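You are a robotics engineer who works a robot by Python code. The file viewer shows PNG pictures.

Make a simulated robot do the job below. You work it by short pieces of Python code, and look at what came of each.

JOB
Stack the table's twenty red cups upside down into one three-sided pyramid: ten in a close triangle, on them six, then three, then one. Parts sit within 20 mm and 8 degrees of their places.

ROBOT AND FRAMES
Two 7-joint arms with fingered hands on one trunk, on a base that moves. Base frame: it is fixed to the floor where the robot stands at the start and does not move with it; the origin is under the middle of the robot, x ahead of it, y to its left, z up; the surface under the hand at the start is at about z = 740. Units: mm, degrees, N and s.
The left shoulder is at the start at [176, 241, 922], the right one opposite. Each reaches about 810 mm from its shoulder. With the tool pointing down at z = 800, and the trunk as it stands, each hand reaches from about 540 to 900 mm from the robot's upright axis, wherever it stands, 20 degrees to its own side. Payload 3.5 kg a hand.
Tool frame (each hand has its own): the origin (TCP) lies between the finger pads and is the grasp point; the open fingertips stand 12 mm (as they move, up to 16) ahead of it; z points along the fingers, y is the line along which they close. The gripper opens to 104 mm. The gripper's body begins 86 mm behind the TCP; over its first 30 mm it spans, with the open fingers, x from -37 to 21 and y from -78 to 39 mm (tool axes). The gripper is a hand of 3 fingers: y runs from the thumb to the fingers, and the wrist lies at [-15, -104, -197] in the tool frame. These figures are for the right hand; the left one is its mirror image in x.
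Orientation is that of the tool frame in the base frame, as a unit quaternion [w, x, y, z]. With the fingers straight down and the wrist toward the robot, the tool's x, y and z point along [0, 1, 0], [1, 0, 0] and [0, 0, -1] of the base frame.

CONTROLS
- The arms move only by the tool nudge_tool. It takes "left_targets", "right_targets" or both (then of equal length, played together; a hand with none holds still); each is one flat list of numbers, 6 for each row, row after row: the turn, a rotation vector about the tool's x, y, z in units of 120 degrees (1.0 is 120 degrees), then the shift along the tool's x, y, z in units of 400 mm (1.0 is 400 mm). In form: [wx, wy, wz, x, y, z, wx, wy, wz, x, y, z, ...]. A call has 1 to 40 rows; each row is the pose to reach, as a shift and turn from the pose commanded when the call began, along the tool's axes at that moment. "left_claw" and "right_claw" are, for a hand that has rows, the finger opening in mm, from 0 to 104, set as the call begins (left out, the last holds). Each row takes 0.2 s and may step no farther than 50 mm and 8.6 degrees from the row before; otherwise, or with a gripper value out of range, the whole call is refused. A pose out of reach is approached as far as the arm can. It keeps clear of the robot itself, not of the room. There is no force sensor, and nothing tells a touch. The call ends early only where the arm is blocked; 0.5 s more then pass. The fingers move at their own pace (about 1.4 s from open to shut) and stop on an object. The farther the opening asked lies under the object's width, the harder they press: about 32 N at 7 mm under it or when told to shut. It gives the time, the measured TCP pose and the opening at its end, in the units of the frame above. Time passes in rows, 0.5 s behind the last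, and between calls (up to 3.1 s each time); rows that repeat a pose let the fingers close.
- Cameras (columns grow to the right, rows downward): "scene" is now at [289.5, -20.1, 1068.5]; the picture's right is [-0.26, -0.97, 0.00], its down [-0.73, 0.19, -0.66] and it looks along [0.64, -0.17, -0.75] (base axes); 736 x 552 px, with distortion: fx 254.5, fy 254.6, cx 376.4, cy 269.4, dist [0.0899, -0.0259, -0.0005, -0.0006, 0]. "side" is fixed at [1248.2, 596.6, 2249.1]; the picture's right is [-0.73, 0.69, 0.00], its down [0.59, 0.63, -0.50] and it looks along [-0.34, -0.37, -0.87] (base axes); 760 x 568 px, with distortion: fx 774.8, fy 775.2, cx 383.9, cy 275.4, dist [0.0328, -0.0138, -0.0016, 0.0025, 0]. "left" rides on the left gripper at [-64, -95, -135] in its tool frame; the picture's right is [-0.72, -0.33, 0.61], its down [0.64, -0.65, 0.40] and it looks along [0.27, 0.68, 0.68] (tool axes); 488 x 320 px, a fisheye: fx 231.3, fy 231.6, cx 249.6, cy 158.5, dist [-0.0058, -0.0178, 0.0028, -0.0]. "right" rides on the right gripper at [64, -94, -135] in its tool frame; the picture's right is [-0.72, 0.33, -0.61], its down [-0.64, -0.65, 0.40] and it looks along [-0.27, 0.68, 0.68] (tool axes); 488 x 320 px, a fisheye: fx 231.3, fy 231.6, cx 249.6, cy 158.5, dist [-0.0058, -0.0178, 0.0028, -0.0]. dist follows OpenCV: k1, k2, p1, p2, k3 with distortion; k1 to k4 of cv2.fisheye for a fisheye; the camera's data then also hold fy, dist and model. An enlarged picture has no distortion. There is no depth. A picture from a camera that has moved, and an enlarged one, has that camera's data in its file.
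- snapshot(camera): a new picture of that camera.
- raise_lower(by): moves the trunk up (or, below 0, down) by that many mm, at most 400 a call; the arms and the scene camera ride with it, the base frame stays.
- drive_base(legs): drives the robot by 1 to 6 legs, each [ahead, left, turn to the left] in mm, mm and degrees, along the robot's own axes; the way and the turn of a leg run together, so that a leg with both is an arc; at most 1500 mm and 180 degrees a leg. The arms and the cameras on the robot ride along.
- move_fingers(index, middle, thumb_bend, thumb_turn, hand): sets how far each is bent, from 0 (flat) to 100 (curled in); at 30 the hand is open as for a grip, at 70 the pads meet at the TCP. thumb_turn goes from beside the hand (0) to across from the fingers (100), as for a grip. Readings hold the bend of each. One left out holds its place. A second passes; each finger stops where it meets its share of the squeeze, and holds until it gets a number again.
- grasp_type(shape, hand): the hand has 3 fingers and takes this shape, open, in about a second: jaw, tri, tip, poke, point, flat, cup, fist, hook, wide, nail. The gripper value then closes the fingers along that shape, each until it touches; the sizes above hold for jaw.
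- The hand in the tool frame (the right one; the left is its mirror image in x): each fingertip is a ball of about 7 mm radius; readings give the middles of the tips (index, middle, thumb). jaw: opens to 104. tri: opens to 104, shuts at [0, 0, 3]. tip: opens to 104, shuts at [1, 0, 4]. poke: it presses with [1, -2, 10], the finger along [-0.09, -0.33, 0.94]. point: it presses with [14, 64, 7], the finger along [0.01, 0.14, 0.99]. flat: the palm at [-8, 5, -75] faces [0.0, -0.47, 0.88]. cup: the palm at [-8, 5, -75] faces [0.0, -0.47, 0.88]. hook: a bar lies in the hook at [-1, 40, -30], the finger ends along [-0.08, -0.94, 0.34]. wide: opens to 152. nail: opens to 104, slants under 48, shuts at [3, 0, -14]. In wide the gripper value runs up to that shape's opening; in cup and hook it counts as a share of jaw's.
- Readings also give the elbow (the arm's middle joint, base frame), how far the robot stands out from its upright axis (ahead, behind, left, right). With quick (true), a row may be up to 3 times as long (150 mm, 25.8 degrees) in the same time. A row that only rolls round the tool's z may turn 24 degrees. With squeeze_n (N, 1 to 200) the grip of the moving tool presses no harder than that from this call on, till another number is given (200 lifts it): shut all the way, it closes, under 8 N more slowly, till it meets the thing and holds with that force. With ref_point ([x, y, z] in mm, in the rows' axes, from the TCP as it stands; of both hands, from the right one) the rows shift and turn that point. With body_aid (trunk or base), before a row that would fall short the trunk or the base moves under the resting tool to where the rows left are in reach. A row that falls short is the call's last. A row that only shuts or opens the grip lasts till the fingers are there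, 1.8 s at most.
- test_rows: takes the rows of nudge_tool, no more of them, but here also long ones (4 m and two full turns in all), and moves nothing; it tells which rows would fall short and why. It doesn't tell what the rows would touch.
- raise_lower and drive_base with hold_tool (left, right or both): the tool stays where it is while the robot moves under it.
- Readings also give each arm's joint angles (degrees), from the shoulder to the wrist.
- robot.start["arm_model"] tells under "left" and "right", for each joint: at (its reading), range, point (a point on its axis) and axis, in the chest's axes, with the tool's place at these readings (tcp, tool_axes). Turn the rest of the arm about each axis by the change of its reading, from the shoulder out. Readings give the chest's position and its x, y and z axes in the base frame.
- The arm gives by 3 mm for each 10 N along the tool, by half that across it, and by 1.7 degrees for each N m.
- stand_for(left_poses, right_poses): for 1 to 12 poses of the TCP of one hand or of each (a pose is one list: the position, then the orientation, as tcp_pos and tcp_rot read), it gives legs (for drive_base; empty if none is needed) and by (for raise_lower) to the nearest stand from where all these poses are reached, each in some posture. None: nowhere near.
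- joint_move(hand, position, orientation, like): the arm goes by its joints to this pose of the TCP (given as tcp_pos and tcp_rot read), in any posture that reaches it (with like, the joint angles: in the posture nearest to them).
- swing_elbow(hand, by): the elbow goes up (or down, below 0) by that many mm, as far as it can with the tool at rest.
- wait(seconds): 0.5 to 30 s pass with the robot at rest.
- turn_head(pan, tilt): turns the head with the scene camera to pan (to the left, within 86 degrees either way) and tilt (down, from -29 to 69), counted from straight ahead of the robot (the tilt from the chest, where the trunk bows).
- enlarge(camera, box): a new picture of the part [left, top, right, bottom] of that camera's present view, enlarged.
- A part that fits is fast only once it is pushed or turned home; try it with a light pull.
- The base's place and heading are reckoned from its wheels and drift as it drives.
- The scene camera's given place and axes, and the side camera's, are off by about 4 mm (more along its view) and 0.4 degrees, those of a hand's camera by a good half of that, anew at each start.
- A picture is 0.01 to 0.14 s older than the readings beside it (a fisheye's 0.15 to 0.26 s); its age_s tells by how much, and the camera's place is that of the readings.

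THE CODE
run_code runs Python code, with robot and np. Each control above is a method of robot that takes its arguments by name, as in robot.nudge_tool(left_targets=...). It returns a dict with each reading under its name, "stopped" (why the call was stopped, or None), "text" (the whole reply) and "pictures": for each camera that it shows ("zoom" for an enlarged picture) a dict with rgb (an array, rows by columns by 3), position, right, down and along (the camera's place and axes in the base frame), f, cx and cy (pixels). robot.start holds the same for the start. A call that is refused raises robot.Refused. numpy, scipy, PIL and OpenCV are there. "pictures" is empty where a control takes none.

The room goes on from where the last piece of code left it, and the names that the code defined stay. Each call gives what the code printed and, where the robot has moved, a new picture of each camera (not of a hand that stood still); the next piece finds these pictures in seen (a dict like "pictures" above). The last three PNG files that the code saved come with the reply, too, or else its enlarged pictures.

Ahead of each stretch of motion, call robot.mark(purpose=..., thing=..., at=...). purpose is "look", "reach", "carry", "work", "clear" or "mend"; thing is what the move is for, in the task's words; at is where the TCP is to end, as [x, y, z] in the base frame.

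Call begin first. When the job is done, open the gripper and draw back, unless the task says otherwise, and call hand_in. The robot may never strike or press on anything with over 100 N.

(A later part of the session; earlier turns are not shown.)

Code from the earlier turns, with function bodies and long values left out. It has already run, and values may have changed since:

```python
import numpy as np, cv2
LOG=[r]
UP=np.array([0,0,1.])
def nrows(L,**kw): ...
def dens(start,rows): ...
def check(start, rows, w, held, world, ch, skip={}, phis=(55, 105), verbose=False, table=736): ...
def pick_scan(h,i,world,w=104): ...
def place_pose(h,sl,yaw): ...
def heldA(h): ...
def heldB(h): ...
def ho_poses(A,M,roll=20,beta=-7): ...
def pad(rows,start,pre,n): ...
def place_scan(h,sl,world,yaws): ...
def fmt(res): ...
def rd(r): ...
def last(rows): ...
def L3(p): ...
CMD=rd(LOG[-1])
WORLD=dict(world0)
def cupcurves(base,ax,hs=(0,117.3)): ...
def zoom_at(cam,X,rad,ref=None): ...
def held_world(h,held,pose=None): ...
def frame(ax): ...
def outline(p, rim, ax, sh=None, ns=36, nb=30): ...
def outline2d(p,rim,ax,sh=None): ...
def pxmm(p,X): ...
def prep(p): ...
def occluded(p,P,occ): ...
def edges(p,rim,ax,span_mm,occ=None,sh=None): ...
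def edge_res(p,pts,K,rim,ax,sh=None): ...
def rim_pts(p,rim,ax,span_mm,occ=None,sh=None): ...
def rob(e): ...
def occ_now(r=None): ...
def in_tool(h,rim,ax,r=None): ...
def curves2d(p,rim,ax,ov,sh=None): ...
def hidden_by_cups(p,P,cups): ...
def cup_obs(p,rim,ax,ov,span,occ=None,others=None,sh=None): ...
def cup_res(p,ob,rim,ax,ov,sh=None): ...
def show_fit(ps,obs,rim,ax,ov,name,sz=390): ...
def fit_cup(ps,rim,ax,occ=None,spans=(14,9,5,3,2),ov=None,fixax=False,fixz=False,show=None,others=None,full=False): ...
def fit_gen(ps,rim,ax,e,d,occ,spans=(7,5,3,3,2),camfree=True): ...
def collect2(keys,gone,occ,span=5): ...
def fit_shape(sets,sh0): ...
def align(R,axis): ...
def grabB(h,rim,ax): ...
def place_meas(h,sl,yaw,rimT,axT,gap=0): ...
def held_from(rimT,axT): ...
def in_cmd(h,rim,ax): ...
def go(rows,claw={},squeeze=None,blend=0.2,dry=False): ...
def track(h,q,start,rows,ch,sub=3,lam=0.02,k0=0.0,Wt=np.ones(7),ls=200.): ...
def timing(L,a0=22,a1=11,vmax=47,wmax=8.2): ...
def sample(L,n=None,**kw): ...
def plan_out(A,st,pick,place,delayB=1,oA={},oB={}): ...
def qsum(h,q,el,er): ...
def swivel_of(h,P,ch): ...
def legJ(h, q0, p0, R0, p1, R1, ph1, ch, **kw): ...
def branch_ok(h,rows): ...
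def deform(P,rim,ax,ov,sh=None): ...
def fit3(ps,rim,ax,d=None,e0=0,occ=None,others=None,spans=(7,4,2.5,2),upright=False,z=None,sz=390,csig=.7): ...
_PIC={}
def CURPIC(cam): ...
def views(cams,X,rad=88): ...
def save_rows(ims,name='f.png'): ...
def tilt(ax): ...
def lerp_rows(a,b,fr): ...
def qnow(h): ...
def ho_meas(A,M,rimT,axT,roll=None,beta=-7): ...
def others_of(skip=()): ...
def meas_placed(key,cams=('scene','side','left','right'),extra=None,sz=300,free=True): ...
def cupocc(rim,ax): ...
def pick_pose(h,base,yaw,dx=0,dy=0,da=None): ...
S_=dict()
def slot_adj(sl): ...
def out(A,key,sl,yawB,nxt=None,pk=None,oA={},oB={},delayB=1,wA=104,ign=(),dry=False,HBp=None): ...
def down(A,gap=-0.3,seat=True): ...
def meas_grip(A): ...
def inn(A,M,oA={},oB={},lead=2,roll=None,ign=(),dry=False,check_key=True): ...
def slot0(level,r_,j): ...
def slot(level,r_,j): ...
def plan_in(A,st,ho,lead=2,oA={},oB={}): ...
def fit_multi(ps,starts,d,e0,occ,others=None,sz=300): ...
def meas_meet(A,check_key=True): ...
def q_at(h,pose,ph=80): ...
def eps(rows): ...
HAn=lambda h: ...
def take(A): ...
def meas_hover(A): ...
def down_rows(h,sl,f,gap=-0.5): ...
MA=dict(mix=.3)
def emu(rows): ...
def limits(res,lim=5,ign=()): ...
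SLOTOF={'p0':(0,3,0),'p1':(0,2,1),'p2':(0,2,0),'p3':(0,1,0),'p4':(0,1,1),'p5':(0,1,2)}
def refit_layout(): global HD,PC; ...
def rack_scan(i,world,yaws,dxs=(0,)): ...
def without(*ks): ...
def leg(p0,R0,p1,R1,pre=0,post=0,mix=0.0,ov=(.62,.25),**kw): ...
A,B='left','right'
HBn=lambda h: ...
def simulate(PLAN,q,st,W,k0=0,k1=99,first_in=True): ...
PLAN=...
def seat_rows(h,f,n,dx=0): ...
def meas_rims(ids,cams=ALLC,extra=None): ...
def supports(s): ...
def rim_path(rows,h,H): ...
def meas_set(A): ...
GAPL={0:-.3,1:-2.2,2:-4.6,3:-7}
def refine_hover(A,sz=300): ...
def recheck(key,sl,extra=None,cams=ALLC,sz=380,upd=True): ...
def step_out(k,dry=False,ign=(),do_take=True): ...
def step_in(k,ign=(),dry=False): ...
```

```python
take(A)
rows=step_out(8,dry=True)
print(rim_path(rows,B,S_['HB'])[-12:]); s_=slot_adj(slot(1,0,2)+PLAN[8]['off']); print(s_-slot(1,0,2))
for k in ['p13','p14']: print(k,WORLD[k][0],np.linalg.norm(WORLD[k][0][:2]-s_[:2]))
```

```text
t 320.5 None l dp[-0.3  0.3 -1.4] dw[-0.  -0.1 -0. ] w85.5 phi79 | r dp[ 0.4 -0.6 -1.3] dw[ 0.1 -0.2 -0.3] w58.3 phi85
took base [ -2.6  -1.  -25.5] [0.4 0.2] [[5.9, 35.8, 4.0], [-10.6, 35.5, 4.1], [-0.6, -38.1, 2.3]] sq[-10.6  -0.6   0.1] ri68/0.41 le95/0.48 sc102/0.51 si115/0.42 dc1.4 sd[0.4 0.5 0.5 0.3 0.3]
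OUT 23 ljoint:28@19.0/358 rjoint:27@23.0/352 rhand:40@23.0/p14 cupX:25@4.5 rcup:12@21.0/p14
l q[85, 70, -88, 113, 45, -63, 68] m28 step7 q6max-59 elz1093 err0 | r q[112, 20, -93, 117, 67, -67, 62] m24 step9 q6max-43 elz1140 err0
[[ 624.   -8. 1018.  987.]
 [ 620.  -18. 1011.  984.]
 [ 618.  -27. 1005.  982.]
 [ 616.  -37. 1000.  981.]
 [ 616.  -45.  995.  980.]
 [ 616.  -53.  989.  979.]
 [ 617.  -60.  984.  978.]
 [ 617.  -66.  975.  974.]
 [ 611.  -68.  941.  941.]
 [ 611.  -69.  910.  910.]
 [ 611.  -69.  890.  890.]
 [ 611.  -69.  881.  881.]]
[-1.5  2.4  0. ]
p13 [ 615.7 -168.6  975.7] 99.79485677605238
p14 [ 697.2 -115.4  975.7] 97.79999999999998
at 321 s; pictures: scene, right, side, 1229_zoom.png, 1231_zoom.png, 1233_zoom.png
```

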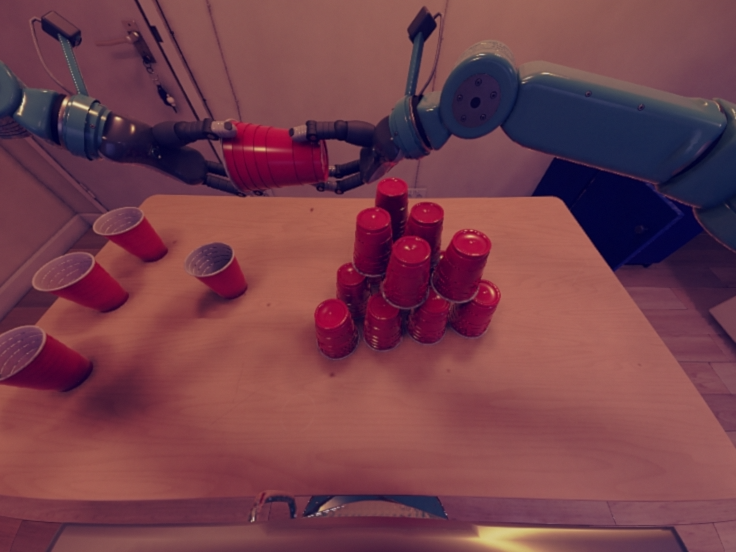

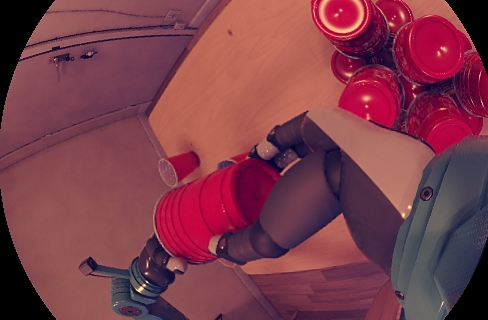

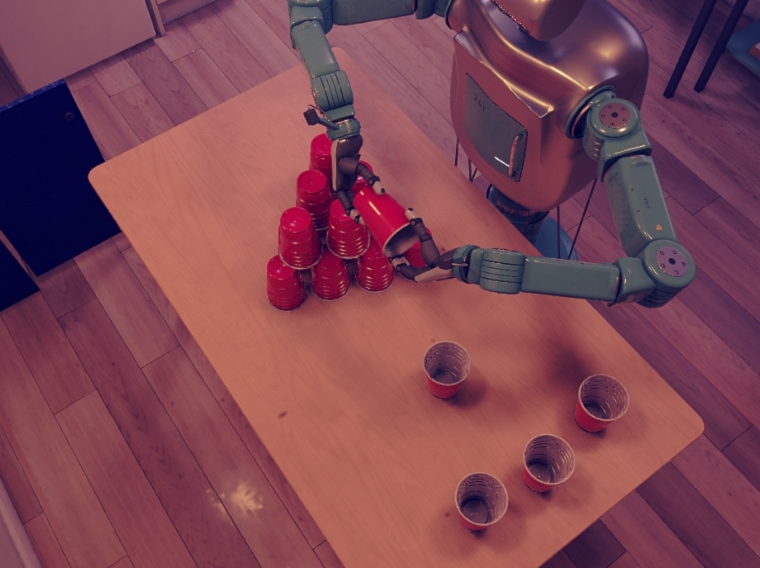

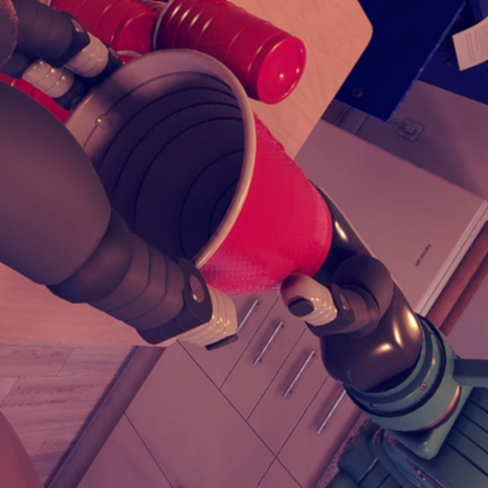

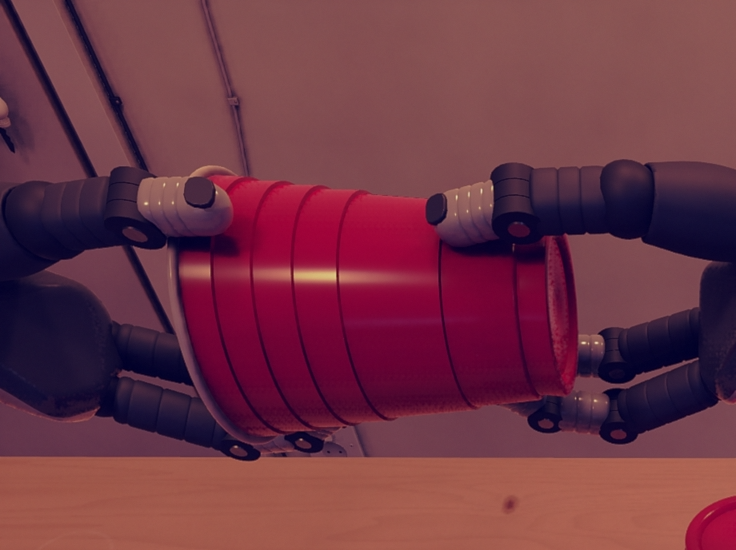

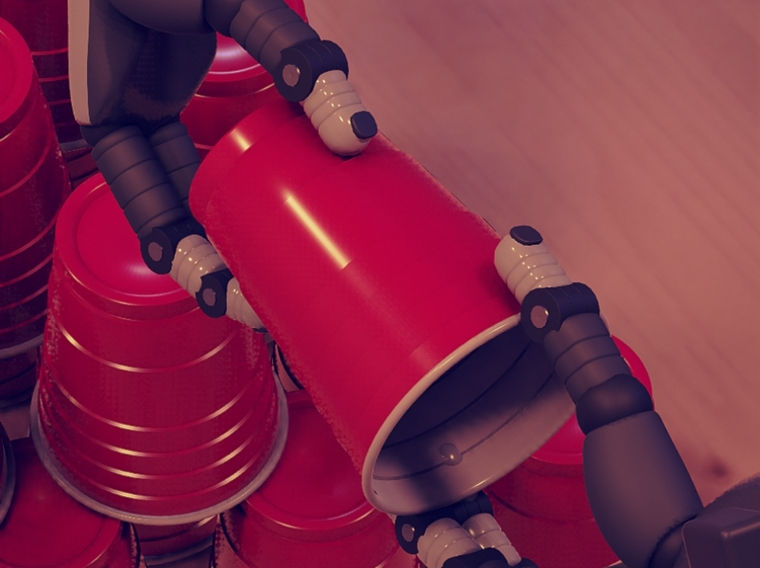

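```python
step_out(8,do_take=False)
```

```text
OUT 23 ljoint:28@19.0/358 rjoint:27@23.0/352 rhand:40@23.0/p14 cupX:25@4.5 rcup:12@21.0/p14
l q[85, 70, -88, 113, 45, -63, 68] m28 step7 q6max-59 elz1093 err0 | r q[112, 20, -93, 117, 67, -67, 62] m24 step9 q6max-43 elz1140 err0
t 326.4 None l dp[-1.   0.   2.3] dw[ 0.1 -0.1 -0.2] w99.0 phi93 | r dp[-0.2 -1.6 -0. ] dw[ 0.  0. -0.] w55.3 phi99
hover [-0.7 -3.2 22.7] [-0.  -1.1] inhand [-3.8 -2.9 92.8] sq[-8.1 -0.5  0. ] ri74/0.28 sc52/0.22 si97/0.23 dc1.0 sd[0.5 0.5 0.8 0.4 0.6]
pick [-1.1 -0.5 -9.9] [ -0.1  -1.1 117. ] [ 0.5 -0.3] le110/0.33 sc92/0.33 si70/0.40 dc1.1 sd[0.5 0.4 0.6 0.3 0.2]
refined [-0.7 -3.3 22.6] [-0.  -1.1] rim [-3.8 -2.9 92.8] base [ -2.8  -2.  -24.4] sq[-8.2 -0.4  0.2] ri73/0.22 sc49/0.22 si94/0.24 dc1.0 sd[0.5 0.5 0.8 0.4 0.6]
at 326 s; pictures: scene, right, left, side, f.png
```

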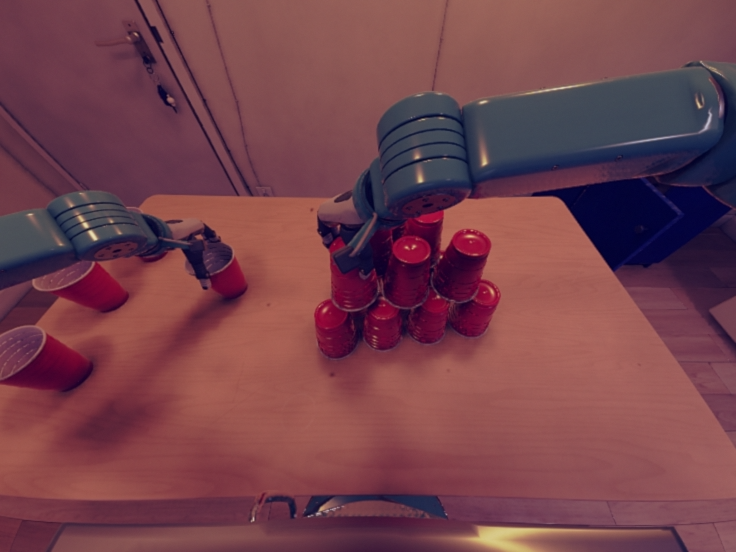

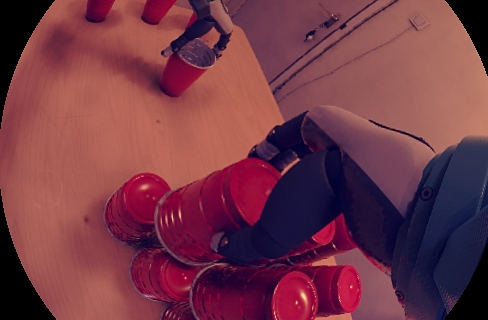

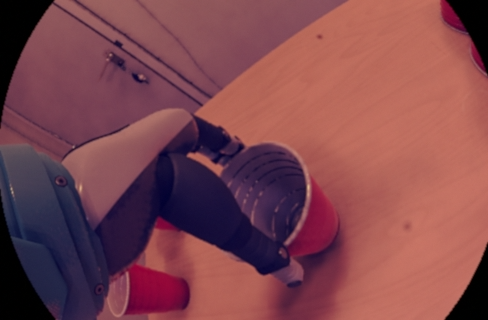

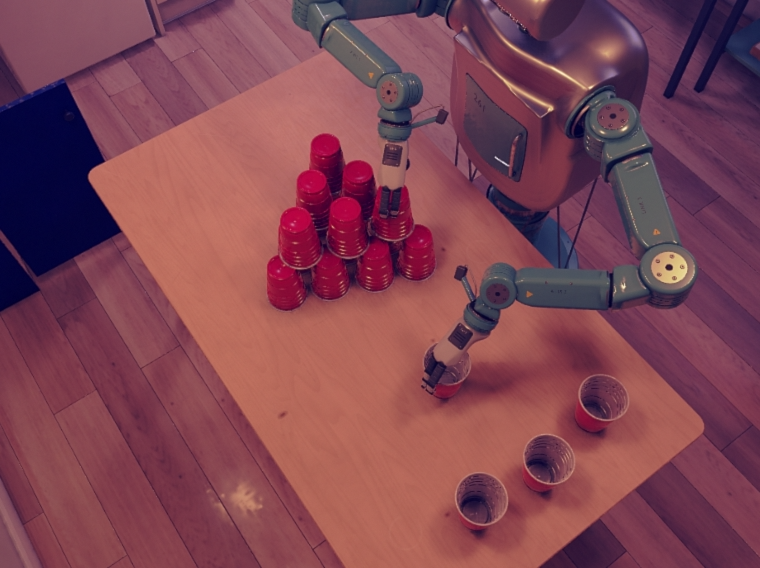

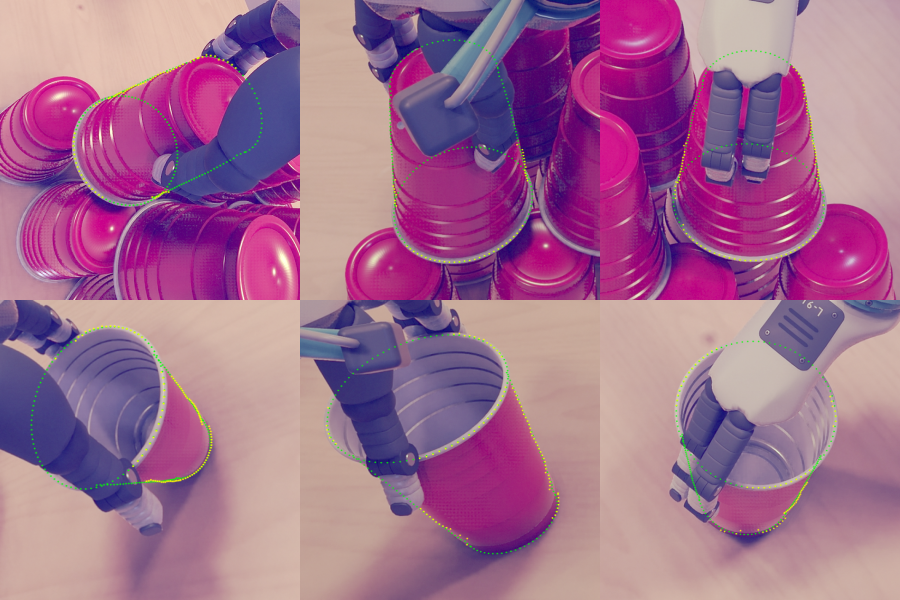

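```python
down(A,gap=GAPL[1])
f=meas_set(A)
rows=step_in(8,dry=True)
```

```text
t 327.9 None l dp[-1.3  0.3 -1.1] dw[ 0.1 -0.1 -0.2] w88.0 phi94 | r dp[-1.3 -1.   1.3] dw[-0.   0.  -0.1] w55.9 phi98
grip [  0.5  -4.9 -10.5] [-0.3  0.7] [[-6.7, 54.5, 4.2], [11.3, 41.6, 4.7], [0.2, -59.9, 0.0]] sq[-0.6 -1.8  0.4] le101/0.34 sc91/0.26 si71/0.37 dc0.5 sd[0.5 0.4 0.7 0.3 0.3]
set [1.4 2.2 0.6] [ 0.4 -0. ] inhand [-2.8 -0.5 91.7] sq[-8.8 -0.5  0.1] ri74/0.27 sc51/0.17 si95/0.28 dc0.5 sd[0.5 0.5 0.8 0.4 0.5]
IN 21 ljoint:28@4.0/358 rjoint:26@0.5/349 rhand:34@1.0/p14 cupX:25@17.5
l q[100, 64, -64, 96, 128, -71, 114] m22 step9 q6max-62 elz1095 err0 | r q[111, 23, -77, 95, 100, -50, 154] m18 step9 q6max-50 elz1168 err0
at 328 s; pictures: scene, right, left, side, g.png
```

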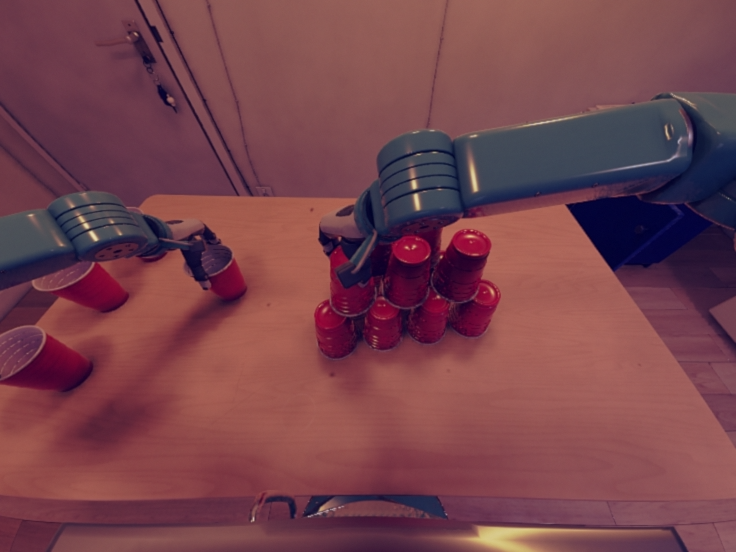

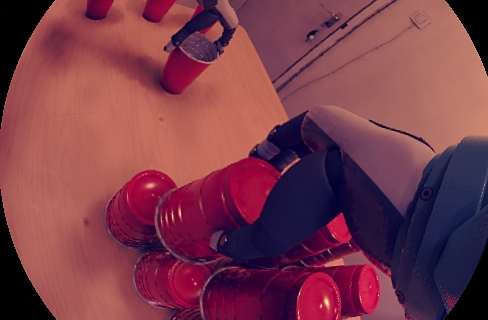

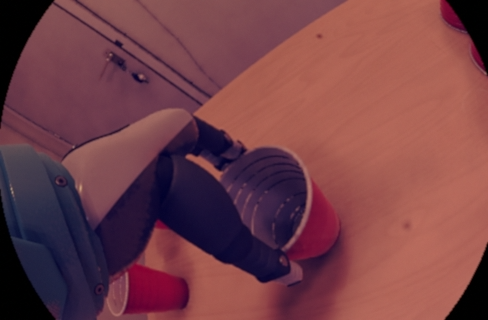

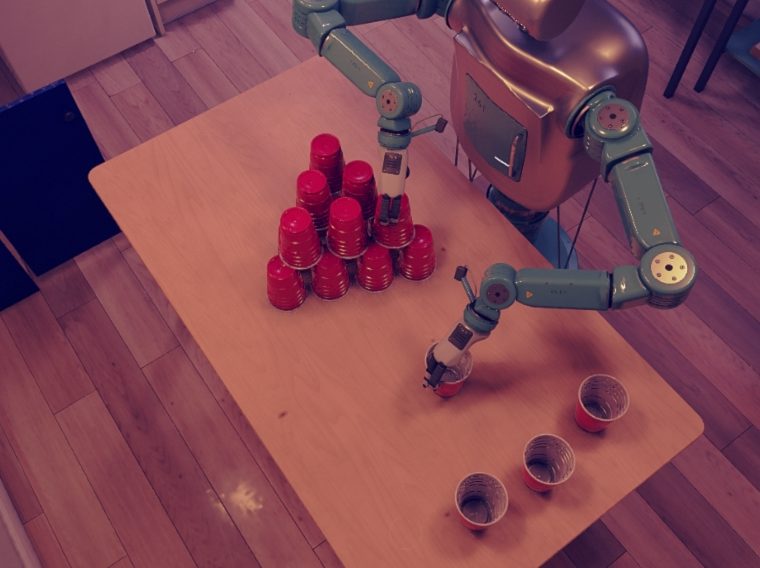

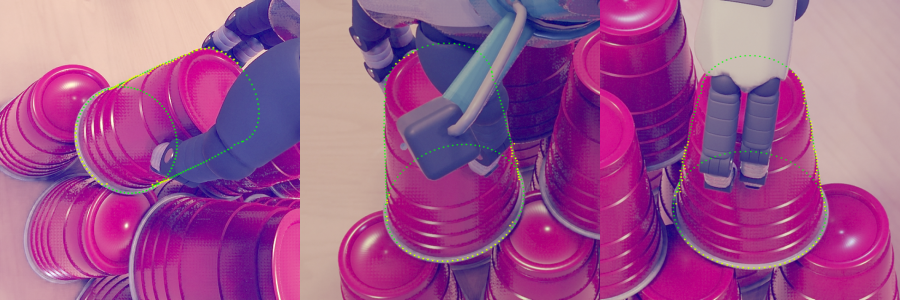

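```python
r=robot.wait(seconds=0.5); LOG.append(r); print(r['t'],r['left_width'],r['left_fingertips'])
b=S_['fA']['rim']-[0,0,117.2]
g=S_['fA']=fit3(views((A,'scene','side'),b+[0,0,65]),S_['fA']['rim'],UP,CMD[A][1][:,1],-5,occ_now(),others_of(),spans=(5,3,2),sz=400)
S_['HA']=in_cmd(A,g['rim'],g['ax']); print(S_['HA'][0],S_['HA'][1][:2]*57.3,g['info']); save_rows([g['im']])
```

```text
328.4 88.4 [[-6.7, 54.5, 4.2], [10.8, 43.5, 3.4], [0.5, -53.9, 3.4]]
[  0.3  -3.5 -10.3] [-0.2  1.6] sq[-2.  -0.   0.4] le105/0.33 sc92/0.30 si67/0.31 dc0.8 sd[0.5 0.4 0.7 0.3 0.3]
at 328 s; pictures: scene, side, f.png
```

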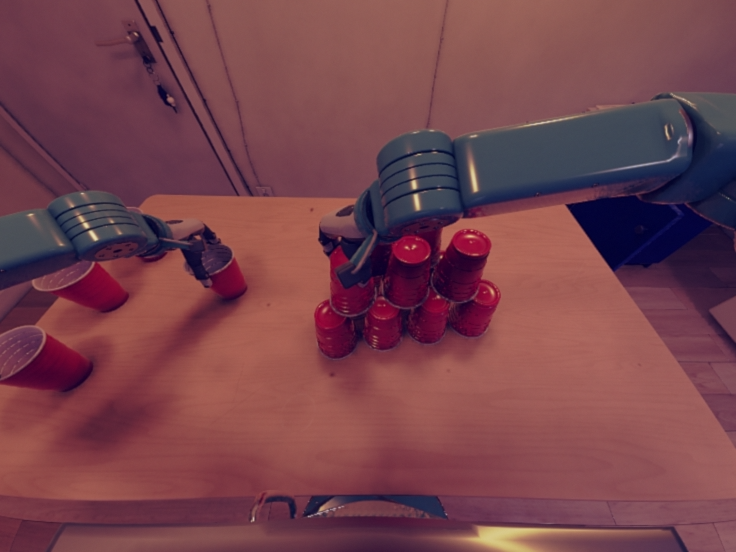

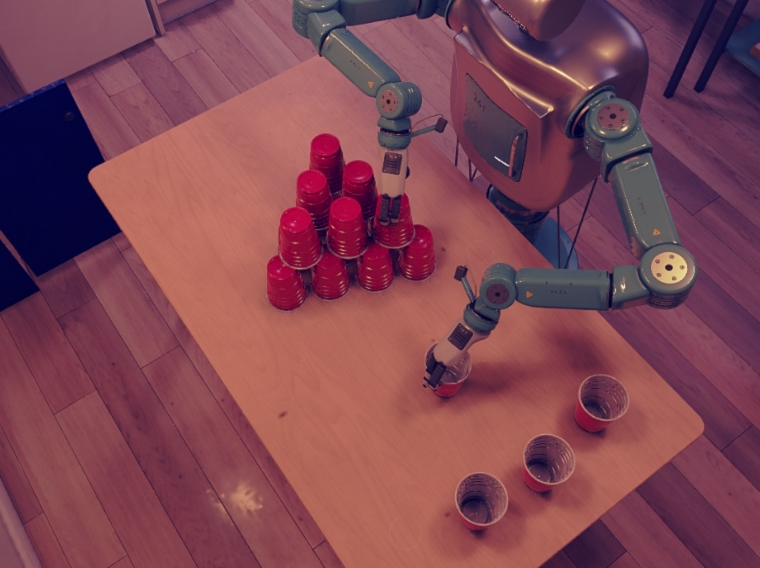

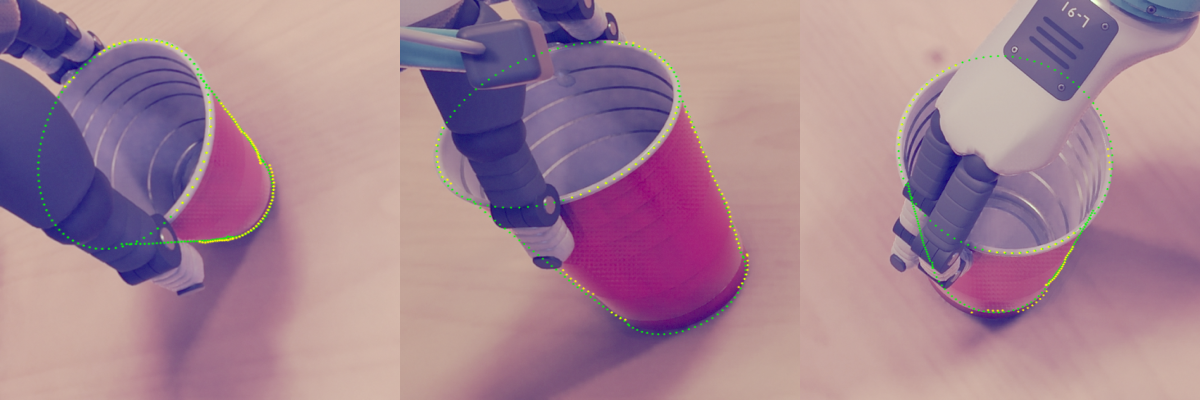

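```python
S_['HA']=(np.array([.5,-2.3,-11.8]),np.array([0,0,-1.]))
step_in(8)
```

```text
IN 21 ljoint:28@4.0/358 rjoint:26@0.5/349 rhand:34@1.0/p14 cupX:25@17.5
l q[100, 64, -64, 96, 128, -71, 114] m21 step9 q6max-62 elz1095 err0 | r q[110, 23, -77, 95, 101, -50, 152] m20 step9 q6max-50 elz1168 err0
t 334.1 None l dp[ 0.9 -0.5  0.2] dw[ 0.1  0.1 -0.1] w87.5 phi71 | r dp[ 0.   0.3 -2.4] dw[-0.1  0.   0.1] w79.2 phi85
meet [ -1.8  -1.5 -10.5] [-0.9  0.9] Bcorr [ 1.2 -1.  -1.4] sq[-7.7 -1.2  0.2] ri62/0.36 le102/0.32 sc105/0.55 si116/0.46 dc1.6 sd[0.4 0.4 0.4 0.3 0.3]
recheck p15 [0.4 1.1 0.7] ri0/0.00 le0/0.00 sc102/0.44 si32/0.18 dc0.2 sd[0.6 0.6 0.8] | free [0.8 1.1 1.2] [ 0.6 -0.1]
at 334 s; pictures: scene, right, left, side, g.png
```

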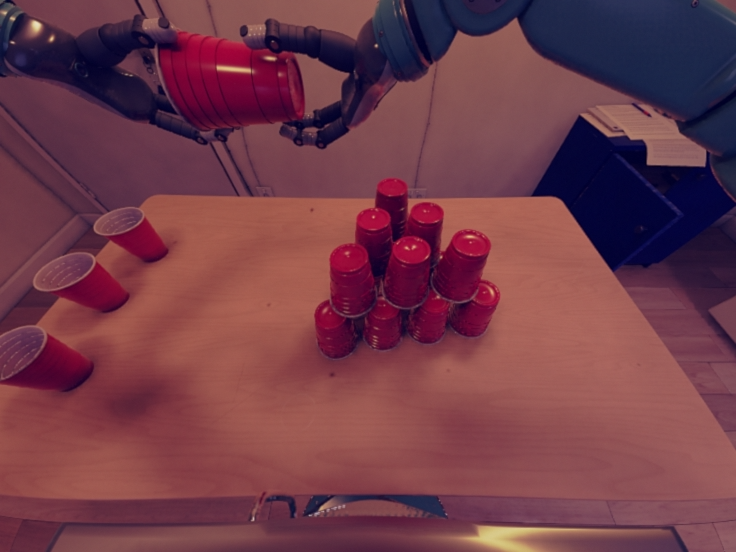

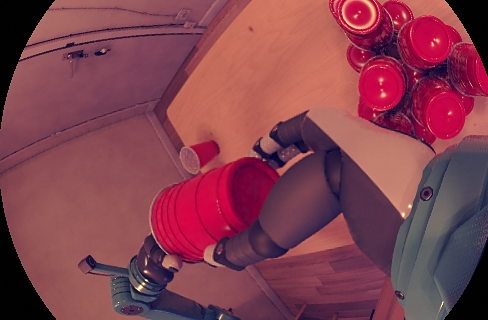

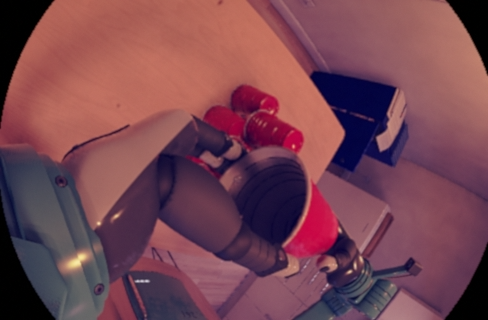

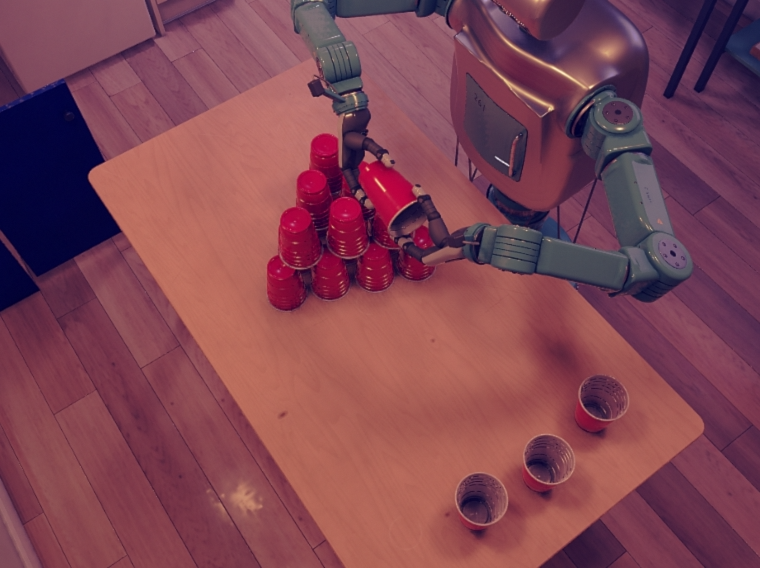

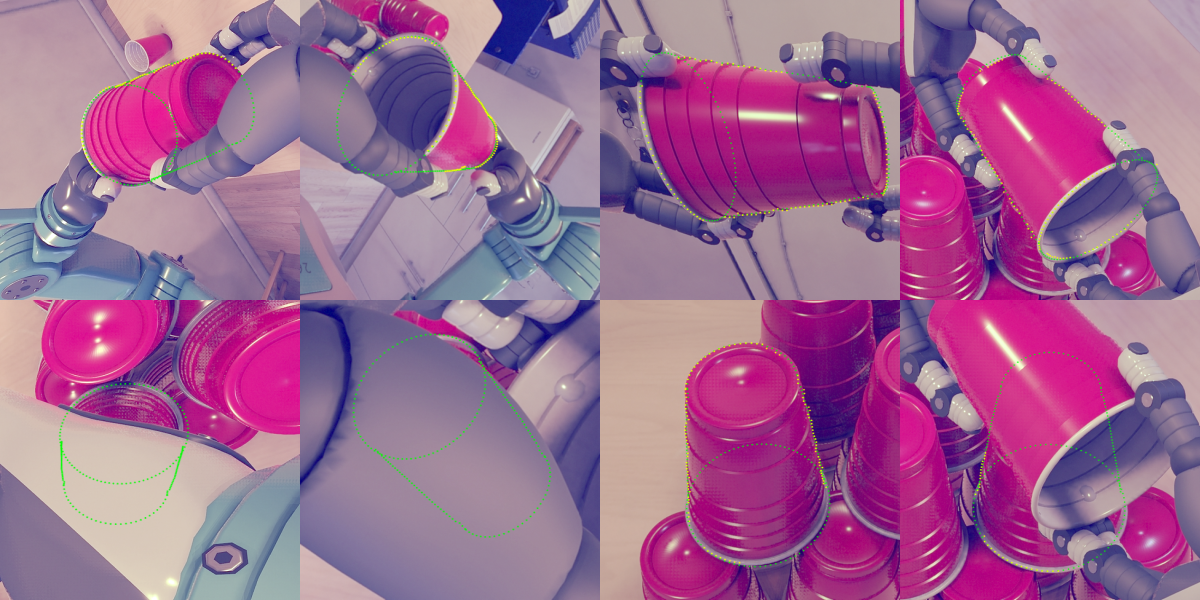

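```python
GAPL={0:0,1:-2.2,2:-3.8,3:-5.4}
held=cupocc(S_['fA']['rim'],S_['fA']['ax']); ims=[]
for k in ['p%d'%i for i in range(10,16)]:
    g=recheck(k,np.r_[WORLD[k][0][:2],slot(*SLOTOF[k])[2]],held,sz=250); ims.append(g['im']); print('   vs slot',WORLD[k][0][:2]-slot(*SLOTOF[k])[:2])
save_rows(ims)
INV={v:k for k,v in SLOTOF.items()}
for c in PLAN[9:12]:
    s=c['slot']; P=np.array([WORLD[INV[t]][0][:2] for t in supports(s)])
    print(s,slot(*s),P.mean(0)-slot(*s)[:2],np.linalg.norm(P-slot(*s)[:2],axis=1))
ims=[]
for k in (17,18,19):
    b=WORLD[k][0]; g=fit3(views(('scene','side','left'),b+[0,0,65]),b+[0,0,117.2],UP,None,0,np.vstack([occ_now(),held]),others_of((k,)),spans=(5,3,2),sz=250,upright=True); print(k,g['rim']-b,g['info']); ims.append(g['im'])
save_rows(ims,'g.png')
```

```text
recheck p10 [ 0.2  0.3 -0.2] le0/0.00 sc133/0.28 si50/0.19 dc0.2 sd[0.5 0.6 0.7] | free [ 0.2  0.5 -0.3] [-0.   0.3]
   vs slot [ 0.7 -0.9]
recheck p11 [ 0.3  0.1 -1.1] ri89/0.55 le0/0.00 sc91/0.39 si87/0.48 dc0.5 sd[0.5 0.4 0.7] | free [-0.2  0.5 -0.6] [-0.2  0.1]
   vs slot [-0.2 -0.5]
recheck p12 [ 0.3 -0.9  0.2] ri90/0.69 le39/0.52 sc64/0.34 si113/0.34 dc0.5 sd[0.3 0.3 0.6] | free [ 0.2 -0.9 -0.1] [-0.2  0.3]
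   vs slot [-0.3 -0.4]
recheck p13 [1.9 0.3 0.1] ri38/0.41 le0/0.00 sc120/0.41 si26/0.38 dc0.6 sd[0.5 0.4 0.8] | free [2.3 0.3 0.6] [ 0.6 -0.2]
   vs slot [1.5 1.4]
recheck p14 [ 1.   0.1 -0.2] ri128/0.41 le0/0.00 sc63/0.34 si123/0.50 dc1.0 sd[0.3 0.2 0.4] | free [ 1.  -0.2 -0.4] [-0.1 -0.1]
   vs slot [-1.4  2.2]
recheck p15 [ 0.  -0.   0.8] ri0/0.00 le0/0.00 sc100/0.44 si32/0.17 dc0.2 sd[0.6 0.6 0.8] | free [0.6 0.2 1.5] [0.8 0.1]
   vs slot [-1.1  3.4]
(2, 0, 0) [ 646.2 -218.   975.7] [0.7 0. ] [57.3 57.3 56.7]
(2, 1, 0) [ 729.7 -165.8  975.7] [-0.6  0.5] [57.3 59.5 56.6]
(2, 0, 1) [ 642.8 -119.5  975.7] [-0.3  2.4] [54.9 60.3 55.6]
17 [  0.1  -0.1 117.1] sc132/0.26 si133/0.31 dc0.4 sd[0.5 0.6 0.7]
18 [  0.2   0.1 117. ] sc158/0.25 si118/0.39 dc0.3 sd[0.5 0.6 0.7]
19 [  0.3   0.2 116.8] sc162/0.29 si81/0.66 dc0.2 sd[0.6 0.5 0.7]
at 334 s; pictures: f.png, g.png
```

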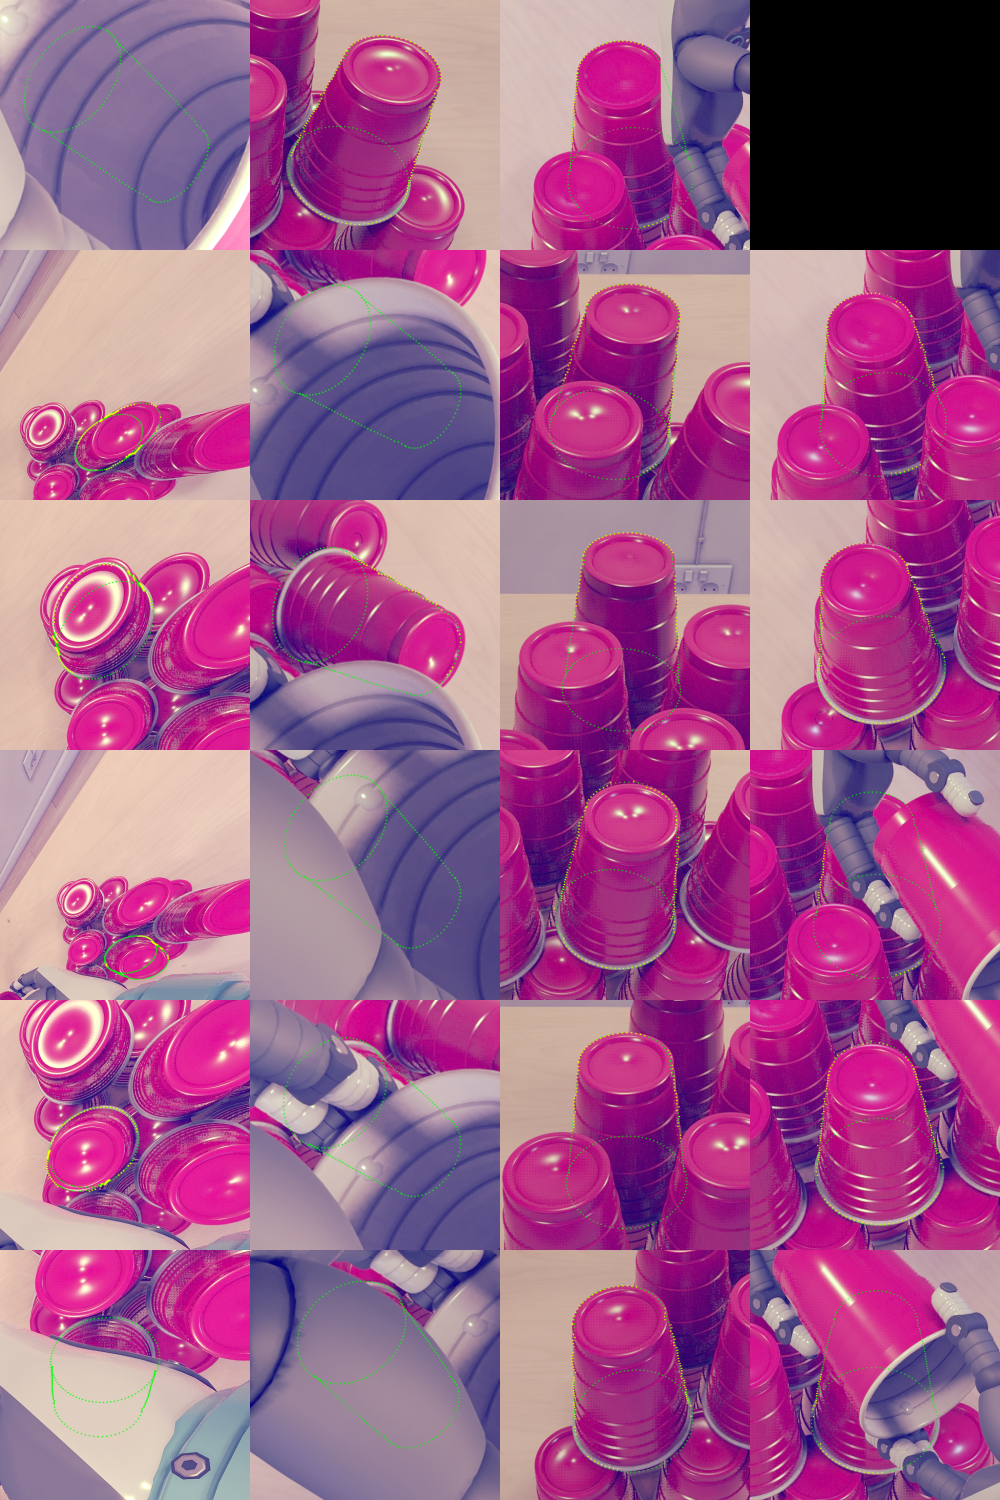

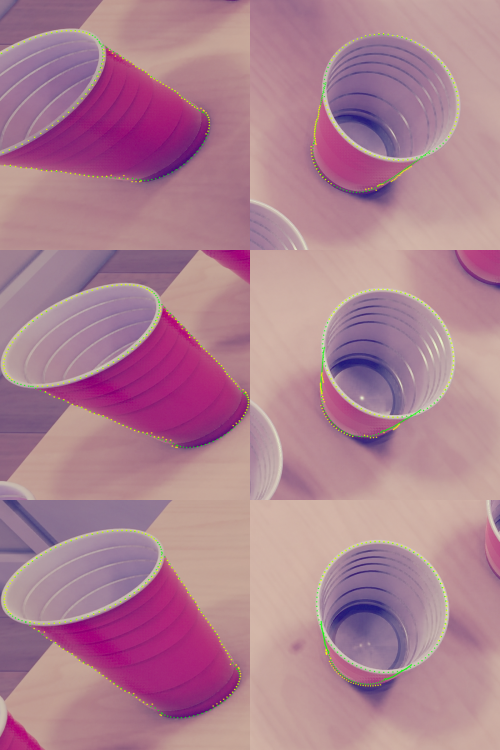

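```python
PLAN[9]['off']=(0,-.3,0); PLAN[10]['off']=(.5,.5,0); PLAN[11]['off']=(-.7,2.4,0)
take(A)
rows=step_out(9,dry=True)
print(rim_path(rows,B,S_['HB']))
```

```text
t 335.8 None l dp[ 0.7 -0.3  0.2] dw[ 0.1 -0.1 -0.1] w87.0 phi70 | r dp[-0.2  0.1 -1.9] dw[-0.1  0.2 -0.1] w57.7 phi85
took base [ -1.1  -1.2 -26.8] [0.8 0.7] [[6.0, 34.2, 3.6], [-11.0, 33.0, 4.0], [0.0, -40.3, 2.7]] sq[-9.2 -1.3  0.7] ri70/0.35 le91/0.30 sc104/0.39 si119/0.38 dc1.3 sd[0.4 0.5 0.4 0.3 0.3]
OUT 23 ljoint:30@9.5/516 rjoint:31@18.5/434 cupX:31@4.0
l q[87, 53, -81, 41, 73, -47, 23] m18 step7 q6max-47 elz1082 err0 | r q[117, 41, -77, 112, 85, -80, 42] m20 step10 q6max-50 elz1181 err0
[[ 714.   81. 1170. 1122.]
 [ 714.   81. 1170. 1122.]
 [ 711.   78. 1168. 1120.]
 [ 703.   69. 1163. 1116.]
 [ 692.   57. 1157. 1110.]
 [ 682.   42. 1151. 1105.]
 [ 673.   27. 1145. 1101.]
 [ 665.   10. 1139. 1097.]
 [ 658.   -7. 1133. 1093.]
 [ 652.  -25. 1128. 1090.]
 [ 647.  -44. 1122. 1088.]
 [ 644.  -64. 1118. 1087.]
 [ 642.  -84. 1113. 1086.]
 [ 641. -104. 1109. 1087.]
 [ 641. -124. 1106. 1088.]
 [ 643. -144. 1103. 1089.]
 [ 645. -164. 1100. 1091.]
 [ 647. -183. 1096. 1092.]
 [ 650. -204. 1090. 1090.]
 [ 647. -217. 1056. 1056.]
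 [ 646. -218. 1027. 1027.]
 [ 646. -218. 1009. 1009.]
 [ 646. -218.  999.  999.]]
at 336 s; pictures: scene, right, side, 1321_zoom.png, 1323_zoom.png, 1325_zoom.png
```

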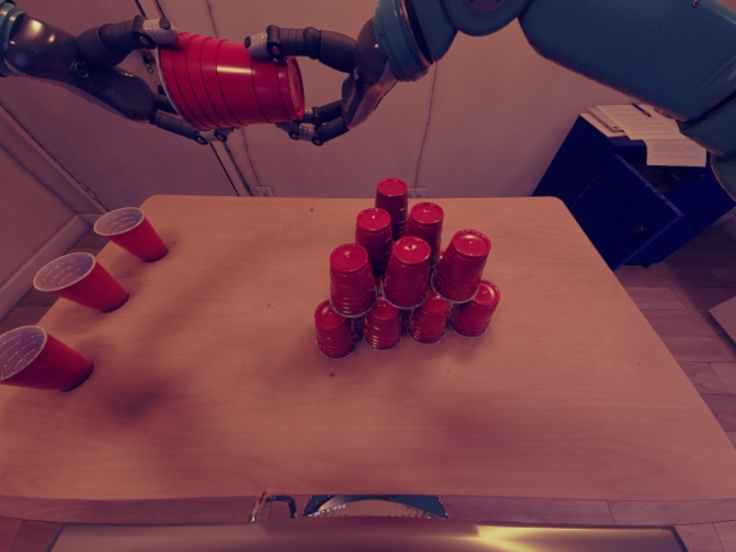

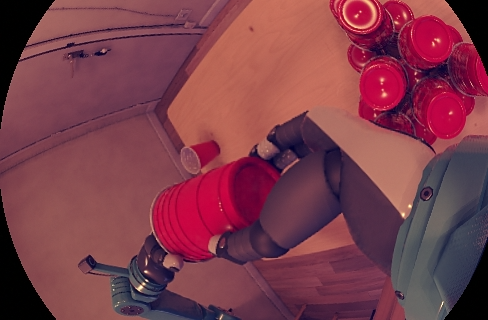

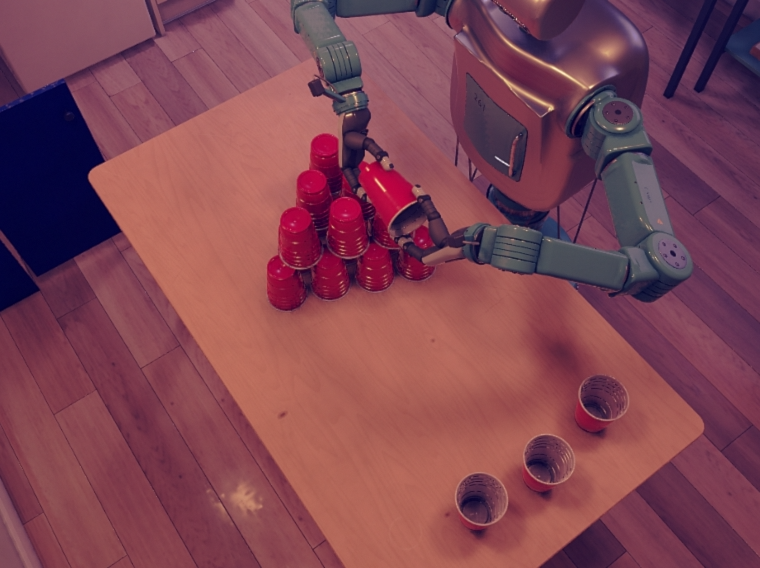

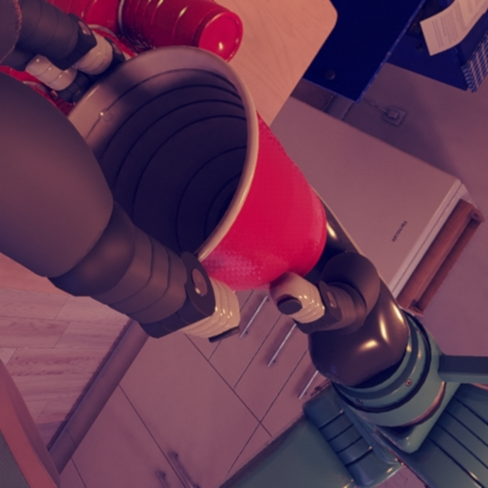

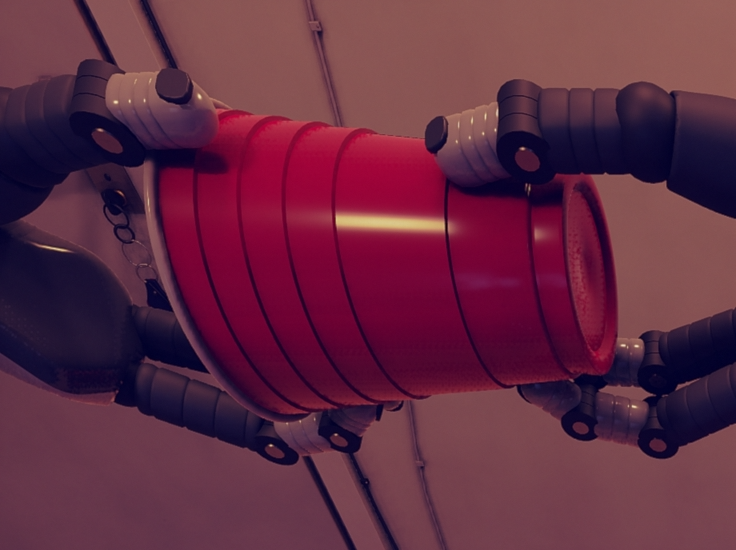

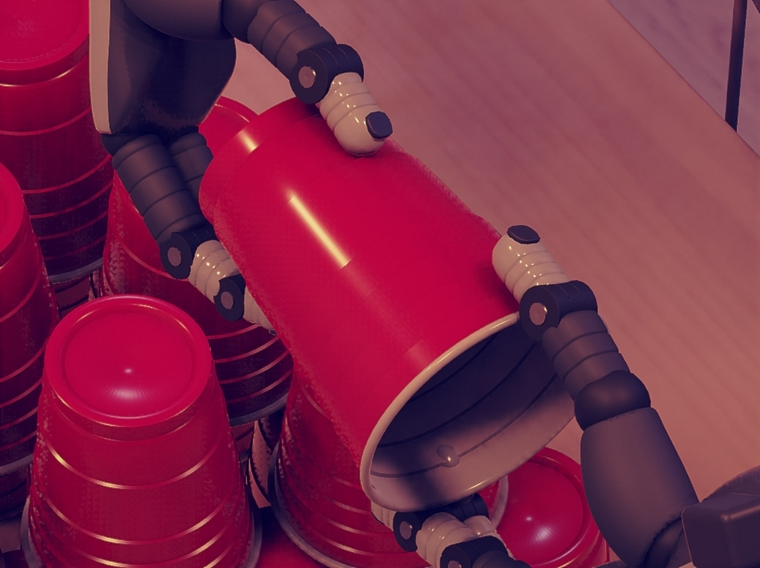

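```python
step_out(9,do_take=False)
```

```text
OUT 23 ljoint:30@9.5/516 rjoint:31@18.5/434 cupX:31@4.0
l q[87, 53, -81, 41, 73, -47, 23] m18 step7 q6max-47 elz1082 err0 | r q[117, 41, -77, 112, 85, -80, 42] m20 step10 q6max-50 elz1181 err0
t 345.7 None l dp[-1.1 -0.5  0.1] dw[0.  0.3 0. ] w96.7 phi87 | r dp[-2.1  0.2  3.2] dw[-0.   0.1  0. ] w56.4 phi84
hover [-3.7  2.7 23.6] [-0.6  1.4] inhand [ 4.3 -1.5 91.1] sq[-8.4 -0.2 -0.2] ri71/0.17 sc98/0.28 si82/0.24 dc0.8 sd[0.5 0.5 0.7 0.4 0.4]
pick [ -0.3  -2.4 -10.7] [ -1.9  -1.1 117.4] [0.3 0.2] le111/0.30 sc132/0.36 si25/0.22 dc0.7 sd[0.5 0.4 0.5 0.3 0.3]
refined [-2.3  1.3 24.3] [0.4 0.4] rim [ 2.5 -0.8 90.4] base [  0.5  -3.4 -26.7] sq[-8.  -0.4 -0.2] ri63/0.29 sc101/0.28 si86/0.26 dc0.5 sd[0.5 0.5 0.7 0.4 0.4]
at 350 s; pictures: scene, right, left, side, f.png
```

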